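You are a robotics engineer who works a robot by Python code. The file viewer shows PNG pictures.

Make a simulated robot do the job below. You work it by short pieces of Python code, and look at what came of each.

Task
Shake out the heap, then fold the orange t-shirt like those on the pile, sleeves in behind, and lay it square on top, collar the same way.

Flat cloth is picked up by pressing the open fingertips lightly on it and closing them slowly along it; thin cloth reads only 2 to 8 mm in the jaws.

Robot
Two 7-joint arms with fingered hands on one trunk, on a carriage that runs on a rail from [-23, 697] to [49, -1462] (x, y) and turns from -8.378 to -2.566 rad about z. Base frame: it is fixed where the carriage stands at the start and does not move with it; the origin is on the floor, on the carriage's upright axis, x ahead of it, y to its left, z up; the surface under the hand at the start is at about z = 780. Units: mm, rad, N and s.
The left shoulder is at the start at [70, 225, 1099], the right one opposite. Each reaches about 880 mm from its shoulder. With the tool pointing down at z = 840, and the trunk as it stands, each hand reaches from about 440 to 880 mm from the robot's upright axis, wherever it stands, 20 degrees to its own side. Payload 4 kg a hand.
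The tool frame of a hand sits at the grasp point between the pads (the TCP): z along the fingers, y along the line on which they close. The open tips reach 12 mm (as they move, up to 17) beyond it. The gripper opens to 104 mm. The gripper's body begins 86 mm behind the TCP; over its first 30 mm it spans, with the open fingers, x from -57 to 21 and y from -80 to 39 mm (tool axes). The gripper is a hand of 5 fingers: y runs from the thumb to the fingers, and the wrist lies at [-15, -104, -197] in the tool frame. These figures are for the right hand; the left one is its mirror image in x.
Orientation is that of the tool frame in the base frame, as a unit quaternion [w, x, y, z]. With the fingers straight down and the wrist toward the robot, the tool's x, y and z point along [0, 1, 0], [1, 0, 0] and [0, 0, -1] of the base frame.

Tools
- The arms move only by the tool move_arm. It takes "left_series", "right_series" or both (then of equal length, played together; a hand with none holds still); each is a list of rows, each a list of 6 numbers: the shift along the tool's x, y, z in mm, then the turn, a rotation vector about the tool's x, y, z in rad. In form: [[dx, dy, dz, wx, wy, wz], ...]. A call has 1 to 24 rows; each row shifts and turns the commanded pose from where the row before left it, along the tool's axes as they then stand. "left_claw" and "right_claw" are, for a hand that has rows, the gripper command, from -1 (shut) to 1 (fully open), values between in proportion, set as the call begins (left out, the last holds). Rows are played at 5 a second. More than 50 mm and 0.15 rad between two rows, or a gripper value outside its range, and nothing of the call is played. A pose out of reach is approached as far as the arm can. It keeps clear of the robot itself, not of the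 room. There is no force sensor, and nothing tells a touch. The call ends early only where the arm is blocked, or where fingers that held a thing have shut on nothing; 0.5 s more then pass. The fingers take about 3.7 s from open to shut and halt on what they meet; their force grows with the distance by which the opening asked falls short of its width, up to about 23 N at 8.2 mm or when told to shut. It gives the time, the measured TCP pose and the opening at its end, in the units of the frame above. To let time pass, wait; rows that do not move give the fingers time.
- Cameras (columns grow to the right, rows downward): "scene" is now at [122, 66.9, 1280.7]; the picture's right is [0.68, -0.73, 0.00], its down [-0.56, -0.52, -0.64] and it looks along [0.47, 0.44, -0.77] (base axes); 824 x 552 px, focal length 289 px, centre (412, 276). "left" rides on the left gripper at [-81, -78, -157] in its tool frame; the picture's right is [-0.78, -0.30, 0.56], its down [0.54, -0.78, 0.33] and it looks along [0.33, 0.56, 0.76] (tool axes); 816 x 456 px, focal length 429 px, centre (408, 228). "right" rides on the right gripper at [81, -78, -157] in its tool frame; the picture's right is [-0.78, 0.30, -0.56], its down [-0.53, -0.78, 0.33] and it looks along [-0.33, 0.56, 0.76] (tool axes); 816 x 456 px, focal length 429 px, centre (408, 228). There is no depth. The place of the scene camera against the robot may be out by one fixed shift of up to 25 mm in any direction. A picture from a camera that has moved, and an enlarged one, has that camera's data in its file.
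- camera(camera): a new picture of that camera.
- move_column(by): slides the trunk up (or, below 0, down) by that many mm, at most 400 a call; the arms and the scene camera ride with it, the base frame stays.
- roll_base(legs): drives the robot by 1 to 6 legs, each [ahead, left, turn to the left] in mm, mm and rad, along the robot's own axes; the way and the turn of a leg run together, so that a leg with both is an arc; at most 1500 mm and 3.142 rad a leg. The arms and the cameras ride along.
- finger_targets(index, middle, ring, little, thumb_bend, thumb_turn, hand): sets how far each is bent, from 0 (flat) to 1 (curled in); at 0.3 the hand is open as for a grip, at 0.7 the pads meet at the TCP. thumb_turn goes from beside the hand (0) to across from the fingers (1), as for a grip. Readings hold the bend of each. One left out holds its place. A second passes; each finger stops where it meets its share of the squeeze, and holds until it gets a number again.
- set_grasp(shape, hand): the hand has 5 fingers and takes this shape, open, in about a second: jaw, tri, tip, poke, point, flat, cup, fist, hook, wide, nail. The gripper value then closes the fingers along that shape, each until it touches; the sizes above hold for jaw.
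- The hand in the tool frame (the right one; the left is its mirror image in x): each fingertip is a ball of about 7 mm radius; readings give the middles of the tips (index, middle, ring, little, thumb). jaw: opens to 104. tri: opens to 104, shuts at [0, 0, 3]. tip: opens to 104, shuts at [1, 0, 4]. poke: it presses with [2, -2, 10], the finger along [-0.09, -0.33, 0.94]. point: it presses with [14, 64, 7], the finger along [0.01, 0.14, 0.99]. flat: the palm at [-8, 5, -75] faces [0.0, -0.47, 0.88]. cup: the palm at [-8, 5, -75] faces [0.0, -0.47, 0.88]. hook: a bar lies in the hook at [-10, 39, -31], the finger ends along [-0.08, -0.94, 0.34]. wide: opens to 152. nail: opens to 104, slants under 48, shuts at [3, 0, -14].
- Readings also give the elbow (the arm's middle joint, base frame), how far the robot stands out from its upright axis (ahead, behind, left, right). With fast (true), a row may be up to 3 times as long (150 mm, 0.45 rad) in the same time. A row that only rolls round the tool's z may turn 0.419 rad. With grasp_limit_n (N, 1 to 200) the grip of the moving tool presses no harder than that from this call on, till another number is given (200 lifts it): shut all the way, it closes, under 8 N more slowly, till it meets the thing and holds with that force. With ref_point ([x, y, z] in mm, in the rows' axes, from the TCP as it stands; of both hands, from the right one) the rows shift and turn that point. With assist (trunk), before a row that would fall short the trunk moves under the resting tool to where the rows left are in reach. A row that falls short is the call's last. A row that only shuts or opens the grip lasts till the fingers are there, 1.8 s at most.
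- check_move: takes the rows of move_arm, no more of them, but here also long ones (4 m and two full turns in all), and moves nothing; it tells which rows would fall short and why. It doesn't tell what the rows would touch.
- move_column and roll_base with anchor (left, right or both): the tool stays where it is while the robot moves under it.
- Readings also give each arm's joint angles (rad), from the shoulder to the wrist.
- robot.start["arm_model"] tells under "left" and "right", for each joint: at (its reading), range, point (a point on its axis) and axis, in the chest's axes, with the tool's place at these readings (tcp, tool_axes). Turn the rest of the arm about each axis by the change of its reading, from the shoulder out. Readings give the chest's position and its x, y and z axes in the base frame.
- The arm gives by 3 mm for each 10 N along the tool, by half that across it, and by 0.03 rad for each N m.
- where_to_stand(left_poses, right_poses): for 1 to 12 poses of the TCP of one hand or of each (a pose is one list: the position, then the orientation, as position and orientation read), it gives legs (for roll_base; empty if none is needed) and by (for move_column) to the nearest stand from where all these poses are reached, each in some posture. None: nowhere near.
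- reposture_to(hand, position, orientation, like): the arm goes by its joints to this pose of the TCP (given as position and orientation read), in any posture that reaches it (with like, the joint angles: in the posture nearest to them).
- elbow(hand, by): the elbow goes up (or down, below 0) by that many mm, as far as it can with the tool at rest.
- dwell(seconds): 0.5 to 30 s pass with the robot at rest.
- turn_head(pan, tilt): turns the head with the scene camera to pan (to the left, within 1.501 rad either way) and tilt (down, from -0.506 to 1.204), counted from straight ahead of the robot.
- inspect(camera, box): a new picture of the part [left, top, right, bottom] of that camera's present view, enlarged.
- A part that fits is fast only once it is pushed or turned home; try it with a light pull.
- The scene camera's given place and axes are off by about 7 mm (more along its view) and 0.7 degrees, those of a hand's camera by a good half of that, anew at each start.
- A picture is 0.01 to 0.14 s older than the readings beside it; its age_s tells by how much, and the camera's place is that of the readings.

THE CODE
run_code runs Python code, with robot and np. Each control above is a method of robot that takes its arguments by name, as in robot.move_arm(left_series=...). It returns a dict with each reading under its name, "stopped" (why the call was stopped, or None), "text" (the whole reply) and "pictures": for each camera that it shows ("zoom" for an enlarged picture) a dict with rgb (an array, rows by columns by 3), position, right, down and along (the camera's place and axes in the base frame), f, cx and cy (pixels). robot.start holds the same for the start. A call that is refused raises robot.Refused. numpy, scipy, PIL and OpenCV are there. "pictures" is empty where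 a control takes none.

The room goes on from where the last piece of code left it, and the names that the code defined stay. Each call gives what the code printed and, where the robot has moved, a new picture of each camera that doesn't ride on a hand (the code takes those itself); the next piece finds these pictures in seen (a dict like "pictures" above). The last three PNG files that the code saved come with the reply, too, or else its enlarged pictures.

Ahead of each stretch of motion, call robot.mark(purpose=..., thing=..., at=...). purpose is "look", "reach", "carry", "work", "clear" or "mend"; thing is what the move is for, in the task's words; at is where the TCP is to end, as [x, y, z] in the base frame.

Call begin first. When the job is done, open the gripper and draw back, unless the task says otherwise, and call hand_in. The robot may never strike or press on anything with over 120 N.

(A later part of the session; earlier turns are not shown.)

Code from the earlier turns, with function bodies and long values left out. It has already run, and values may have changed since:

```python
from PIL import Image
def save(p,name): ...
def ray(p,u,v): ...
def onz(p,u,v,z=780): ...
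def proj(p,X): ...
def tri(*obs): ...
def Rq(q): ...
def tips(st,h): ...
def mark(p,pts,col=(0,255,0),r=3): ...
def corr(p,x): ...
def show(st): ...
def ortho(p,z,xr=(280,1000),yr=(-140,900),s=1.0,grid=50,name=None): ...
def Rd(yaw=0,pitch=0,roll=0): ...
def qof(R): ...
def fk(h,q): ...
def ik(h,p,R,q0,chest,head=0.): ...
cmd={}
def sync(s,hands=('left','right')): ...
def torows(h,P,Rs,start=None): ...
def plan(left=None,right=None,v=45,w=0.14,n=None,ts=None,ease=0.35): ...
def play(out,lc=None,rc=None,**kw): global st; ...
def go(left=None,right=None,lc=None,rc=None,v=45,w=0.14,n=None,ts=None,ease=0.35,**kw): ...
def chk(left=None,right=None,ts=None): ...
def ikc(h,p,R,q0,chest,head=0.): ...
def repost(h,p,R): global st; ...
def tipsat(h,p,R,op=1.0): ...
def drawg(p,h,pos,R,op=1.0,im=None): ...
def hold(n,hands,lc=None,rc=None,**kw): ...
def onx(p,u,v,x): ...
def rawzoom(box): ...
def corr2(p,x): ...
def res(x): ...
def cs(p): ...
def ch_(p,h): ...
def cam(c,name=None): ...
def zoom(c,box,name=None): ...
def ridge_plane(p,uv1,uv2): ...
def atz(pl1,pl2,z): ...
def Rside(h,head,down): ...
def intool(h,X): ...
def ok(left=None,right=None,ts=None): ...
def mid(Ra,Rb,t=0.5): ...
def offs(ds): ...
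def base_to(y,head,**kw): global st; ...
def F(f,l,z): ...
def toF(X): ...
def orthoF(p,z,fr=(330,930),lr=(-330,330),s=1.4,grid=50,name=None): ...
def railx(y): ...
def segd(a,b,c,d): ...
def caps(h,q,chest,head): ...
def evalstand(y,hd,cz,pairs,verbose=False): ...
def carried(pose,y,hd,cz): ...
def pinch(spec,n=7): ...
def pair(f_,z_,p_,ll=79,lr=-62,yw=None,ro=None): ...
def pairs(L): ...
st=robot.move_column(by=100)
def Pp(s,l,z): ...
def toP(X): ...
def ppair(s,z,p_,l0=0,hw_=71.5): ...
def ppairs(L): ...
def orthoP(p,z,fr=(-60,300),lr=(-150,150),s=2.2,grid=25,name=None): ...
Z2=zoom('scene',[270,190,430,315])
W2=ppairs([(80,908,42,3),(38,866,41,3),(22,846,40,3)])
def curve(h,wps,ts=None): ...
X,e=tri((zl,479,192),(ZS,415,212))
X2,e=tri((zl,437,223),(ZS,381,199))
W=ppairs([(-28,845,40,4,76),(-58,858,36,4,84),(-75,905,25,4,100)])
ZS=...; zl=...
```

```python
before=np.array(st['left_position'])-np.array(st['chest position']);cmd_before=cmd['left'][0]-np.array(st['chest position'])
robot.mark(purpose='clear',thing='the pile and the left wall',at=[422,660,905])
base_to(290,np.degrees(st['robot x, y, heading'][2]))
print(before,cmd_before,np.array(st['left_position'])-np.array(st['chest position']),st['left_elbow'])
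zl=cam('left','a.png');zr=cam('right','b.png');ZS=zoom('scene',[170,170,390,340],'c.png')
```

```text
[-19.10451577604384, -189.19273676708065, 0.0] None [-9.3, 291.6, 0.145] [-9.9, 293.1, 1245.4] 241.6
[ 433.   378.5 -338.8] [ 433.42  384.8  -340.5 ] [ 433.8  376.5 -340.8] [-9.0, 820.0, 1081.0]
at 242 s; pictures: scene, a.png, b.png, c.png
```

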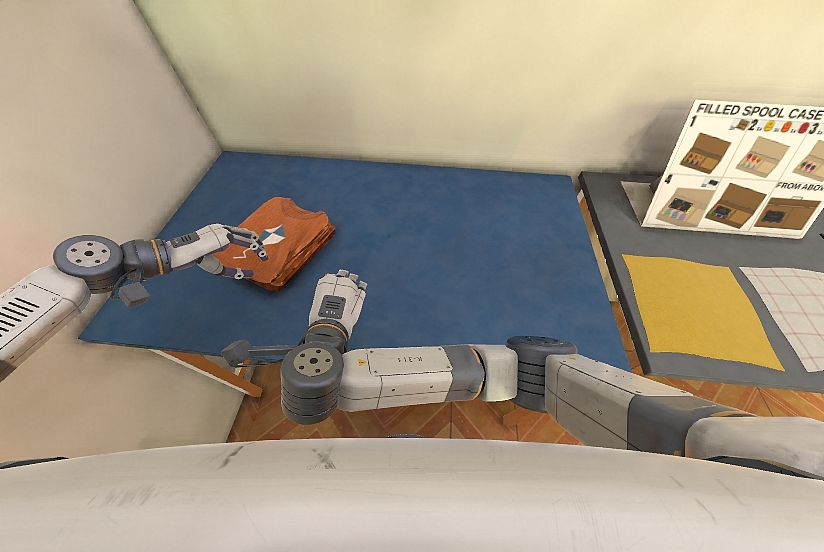

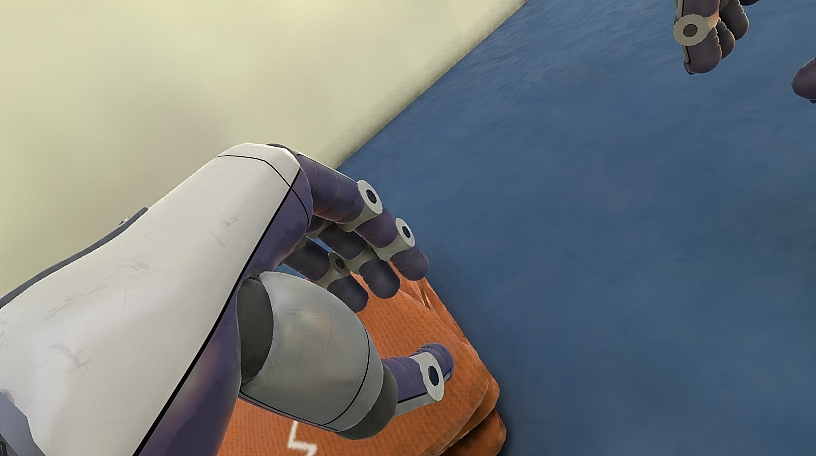

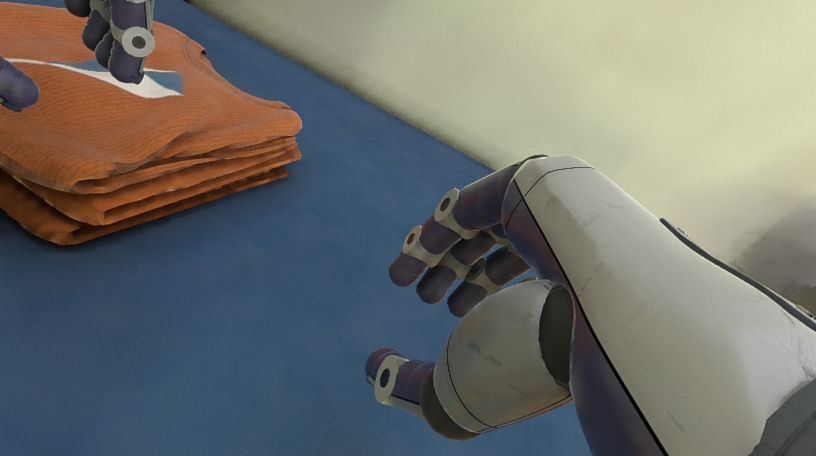

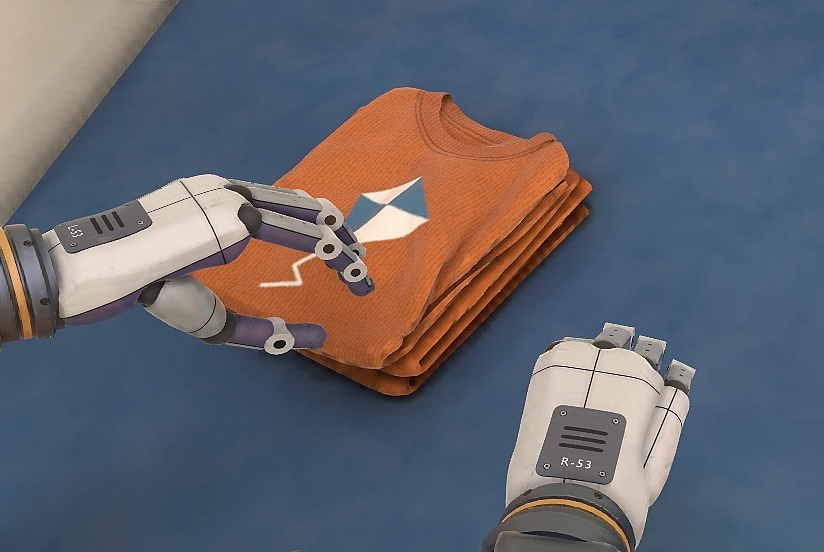

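```python
z2=zoom('right',[0,0,330,260],'a.png')
Image.fromarray(np.hstack([orthoP(ZS,836),orthoP(ZS,816),orthoP(Z2,816)])).save('b.png')
for nm,a_,b_ in [('near right corner',(zr,76,186),(ZS,378,366)),('far right shoulder',(zr,302,121),(ZS,568,160)),('kite right',(zr,182,96),(ZS,430,218)),('collar L',(zr,206,52),(ZS,451,95)),('pile top near right',(zr,100,222),(ZS,412,374)),('pile far right',(zr,301,156),(ZS,592,186)),('pile bottom near right',(zr,66,244),(ZS,410,393))]:
    X,e=tri(a_,b_);print(nm,toP(X),e)
```

```text
near right corner [-18.46 -88.2  846.57] [2.4, 2.4]
far right shoulder [200.67 -89.88 845.87] [2.0, 2.0]
kite right [ 98.72 -40.21 855.5 ] [0.1, 0.1]
collar L [231.14  55.25 832.43] [1.9, 1.9]
pile top near right [ -4.45 -92.   817.21] [2.5, 2.5]
pile far right [211.6  -96.94 807.34] [0.9, 0.9]
pile bottom near right [ -7.39 -74.33 783.66] [0.5, 0.5]
at 242 s; pictures: a.png, b.png
```

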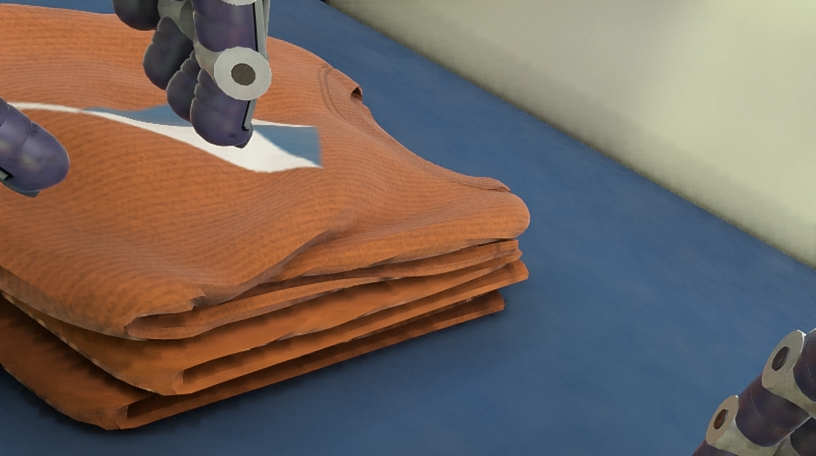

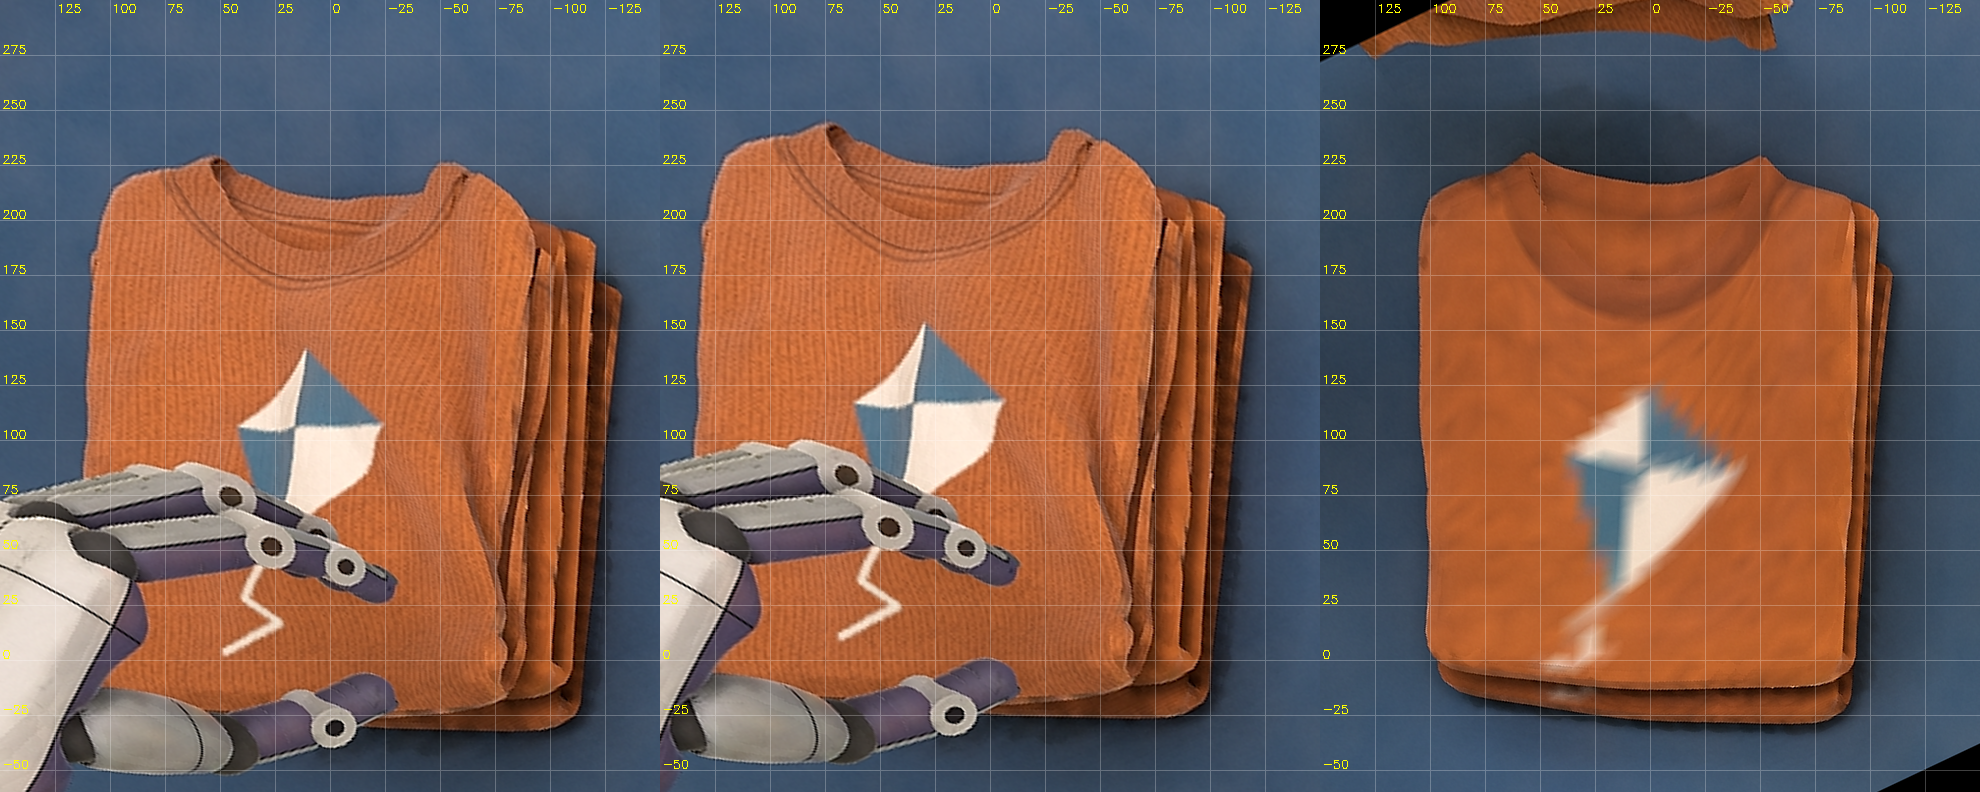

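```python
Wl=[([415,560,1020],Rd(-15,20,-8))];Wr=[([400,230,1000],Rd(10,20,8))]
if ok(left=Wl,right=Wr):
    robot.mark(purpose='clear',thing='the pile',at=Wl[-1][0])
    go(left=Wl,right=Wr,lc=1,rc=1,v=30)
    st=robot.dwell(seconds=2.0);show(st)
    zl=cam('left','a.png');ZS=zoom('scene',[190,175,370,315],'c.png')
```

```text
right hand would fall short: row 3, 4 (row 3: joint 4 at its end (1 is at the shoulder); short by 3.0 mm and 0.0 rad; the last pose is in reach with the trunk moved by 100.0 mm; with assist the robot looks for a place from which the rows are in reach)
left fingertips at the last pose, as now bent (base frame): [[434.0, 548.0, 1025.0], [439.0, 564.0, 1022.0], [444.0, 580.0, 1024.0], [446.0, 597.0, 1034.0], [396.0, 564.0, 1010.0]]
right fingertips at the last pose, as now bent (base frame): [[419.0, 235.0, 1005.0], [423.0, 219.0, 1004.0], [426.0, 203.0, 1005.0], [428.0, 185.0, 1015.0], [381.0, 2
at 242 s; pictures: scene
```

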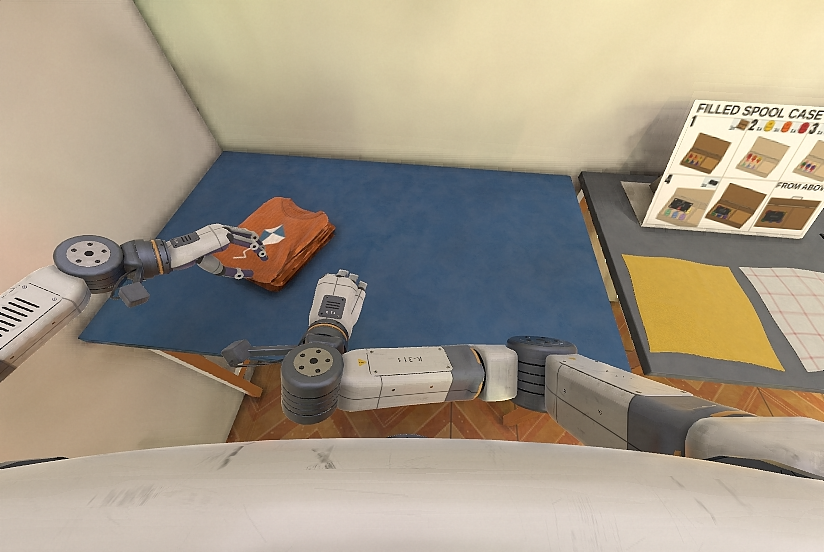

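```python
Wl=[([440,520,1060],Rd(-15,12,-8))];Wr=[([470,240,1000],Rd(10,12,8))]
if ok(left=Wl,right=Wr):
    robot.mark(purpose='clear',thing='the pile',at=Wl[-1][0])
    go(left=Wl,right=Wr,lc=1,rc=1,v=30)
    st=robot.dwell(seconds=1.5);show(st)
    zl=cam('left','a.png');ZS=zoom('scene',[190,175,370,315],'c.png')
```

```text
left [440.5, 518.3, 1060.8] err [ 0.5 -1.7  0.8] ang 0.002 grip 97.1 rows 13 chest z 1245.2 t 245.6
right [470.2, 234.9, 1000.3] err [ 0.2 -5.1  0.3] ang 0.006 grip 97.8 rows 13 chest z 1245.2 t 245.6
time 247.2
stopped None
left_position [440.4, 518.5, 1060.8]
left_orientation [0.126, 0.792, 0.598, 0.008]
left_grip_width 97.1
right_position [470.2, 235.2, 1001.0]
right_orientation [0.013, 0.634, 0.763, 0.126]
right_grip_width 97.8
left_joint angles [0.6, 0.944, -0.501, 2.34, 0.925, -1.271, 0.639]
right_joint angles [0.717, 0.819, -0.96, 2.412, 0.358, -1.499, 1.23]
left_elbow [122.0, 810.0, 1084.0]
right_elbow [291.0, -133.0, 1069.0]
robot x, y, heading [-9.3, 291.4, 0.145]
chest position [-9.9, 292.0, 1245.3]
at 248 s; pictures: scene, a.png, c.png
```

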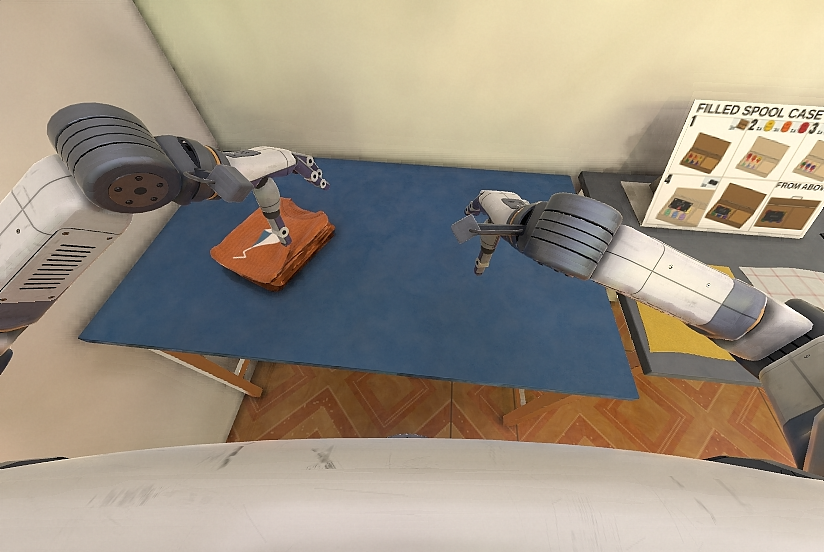

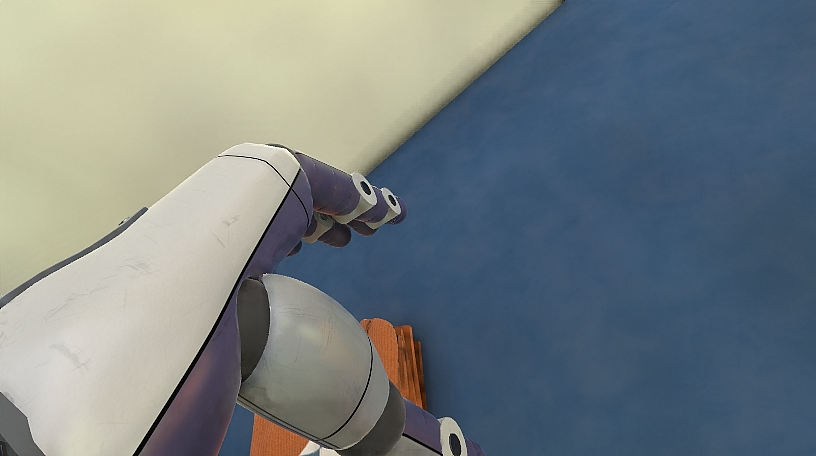

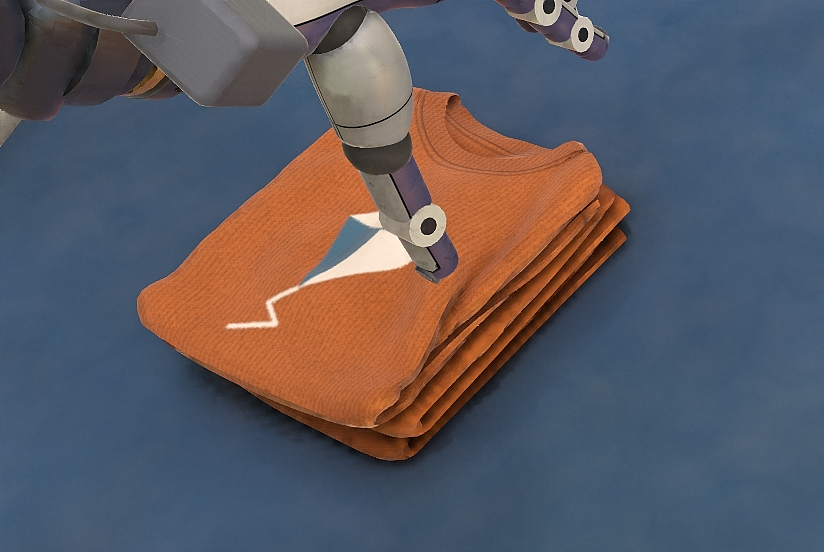

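Request:
hand_in()

```text
Handed in.
```

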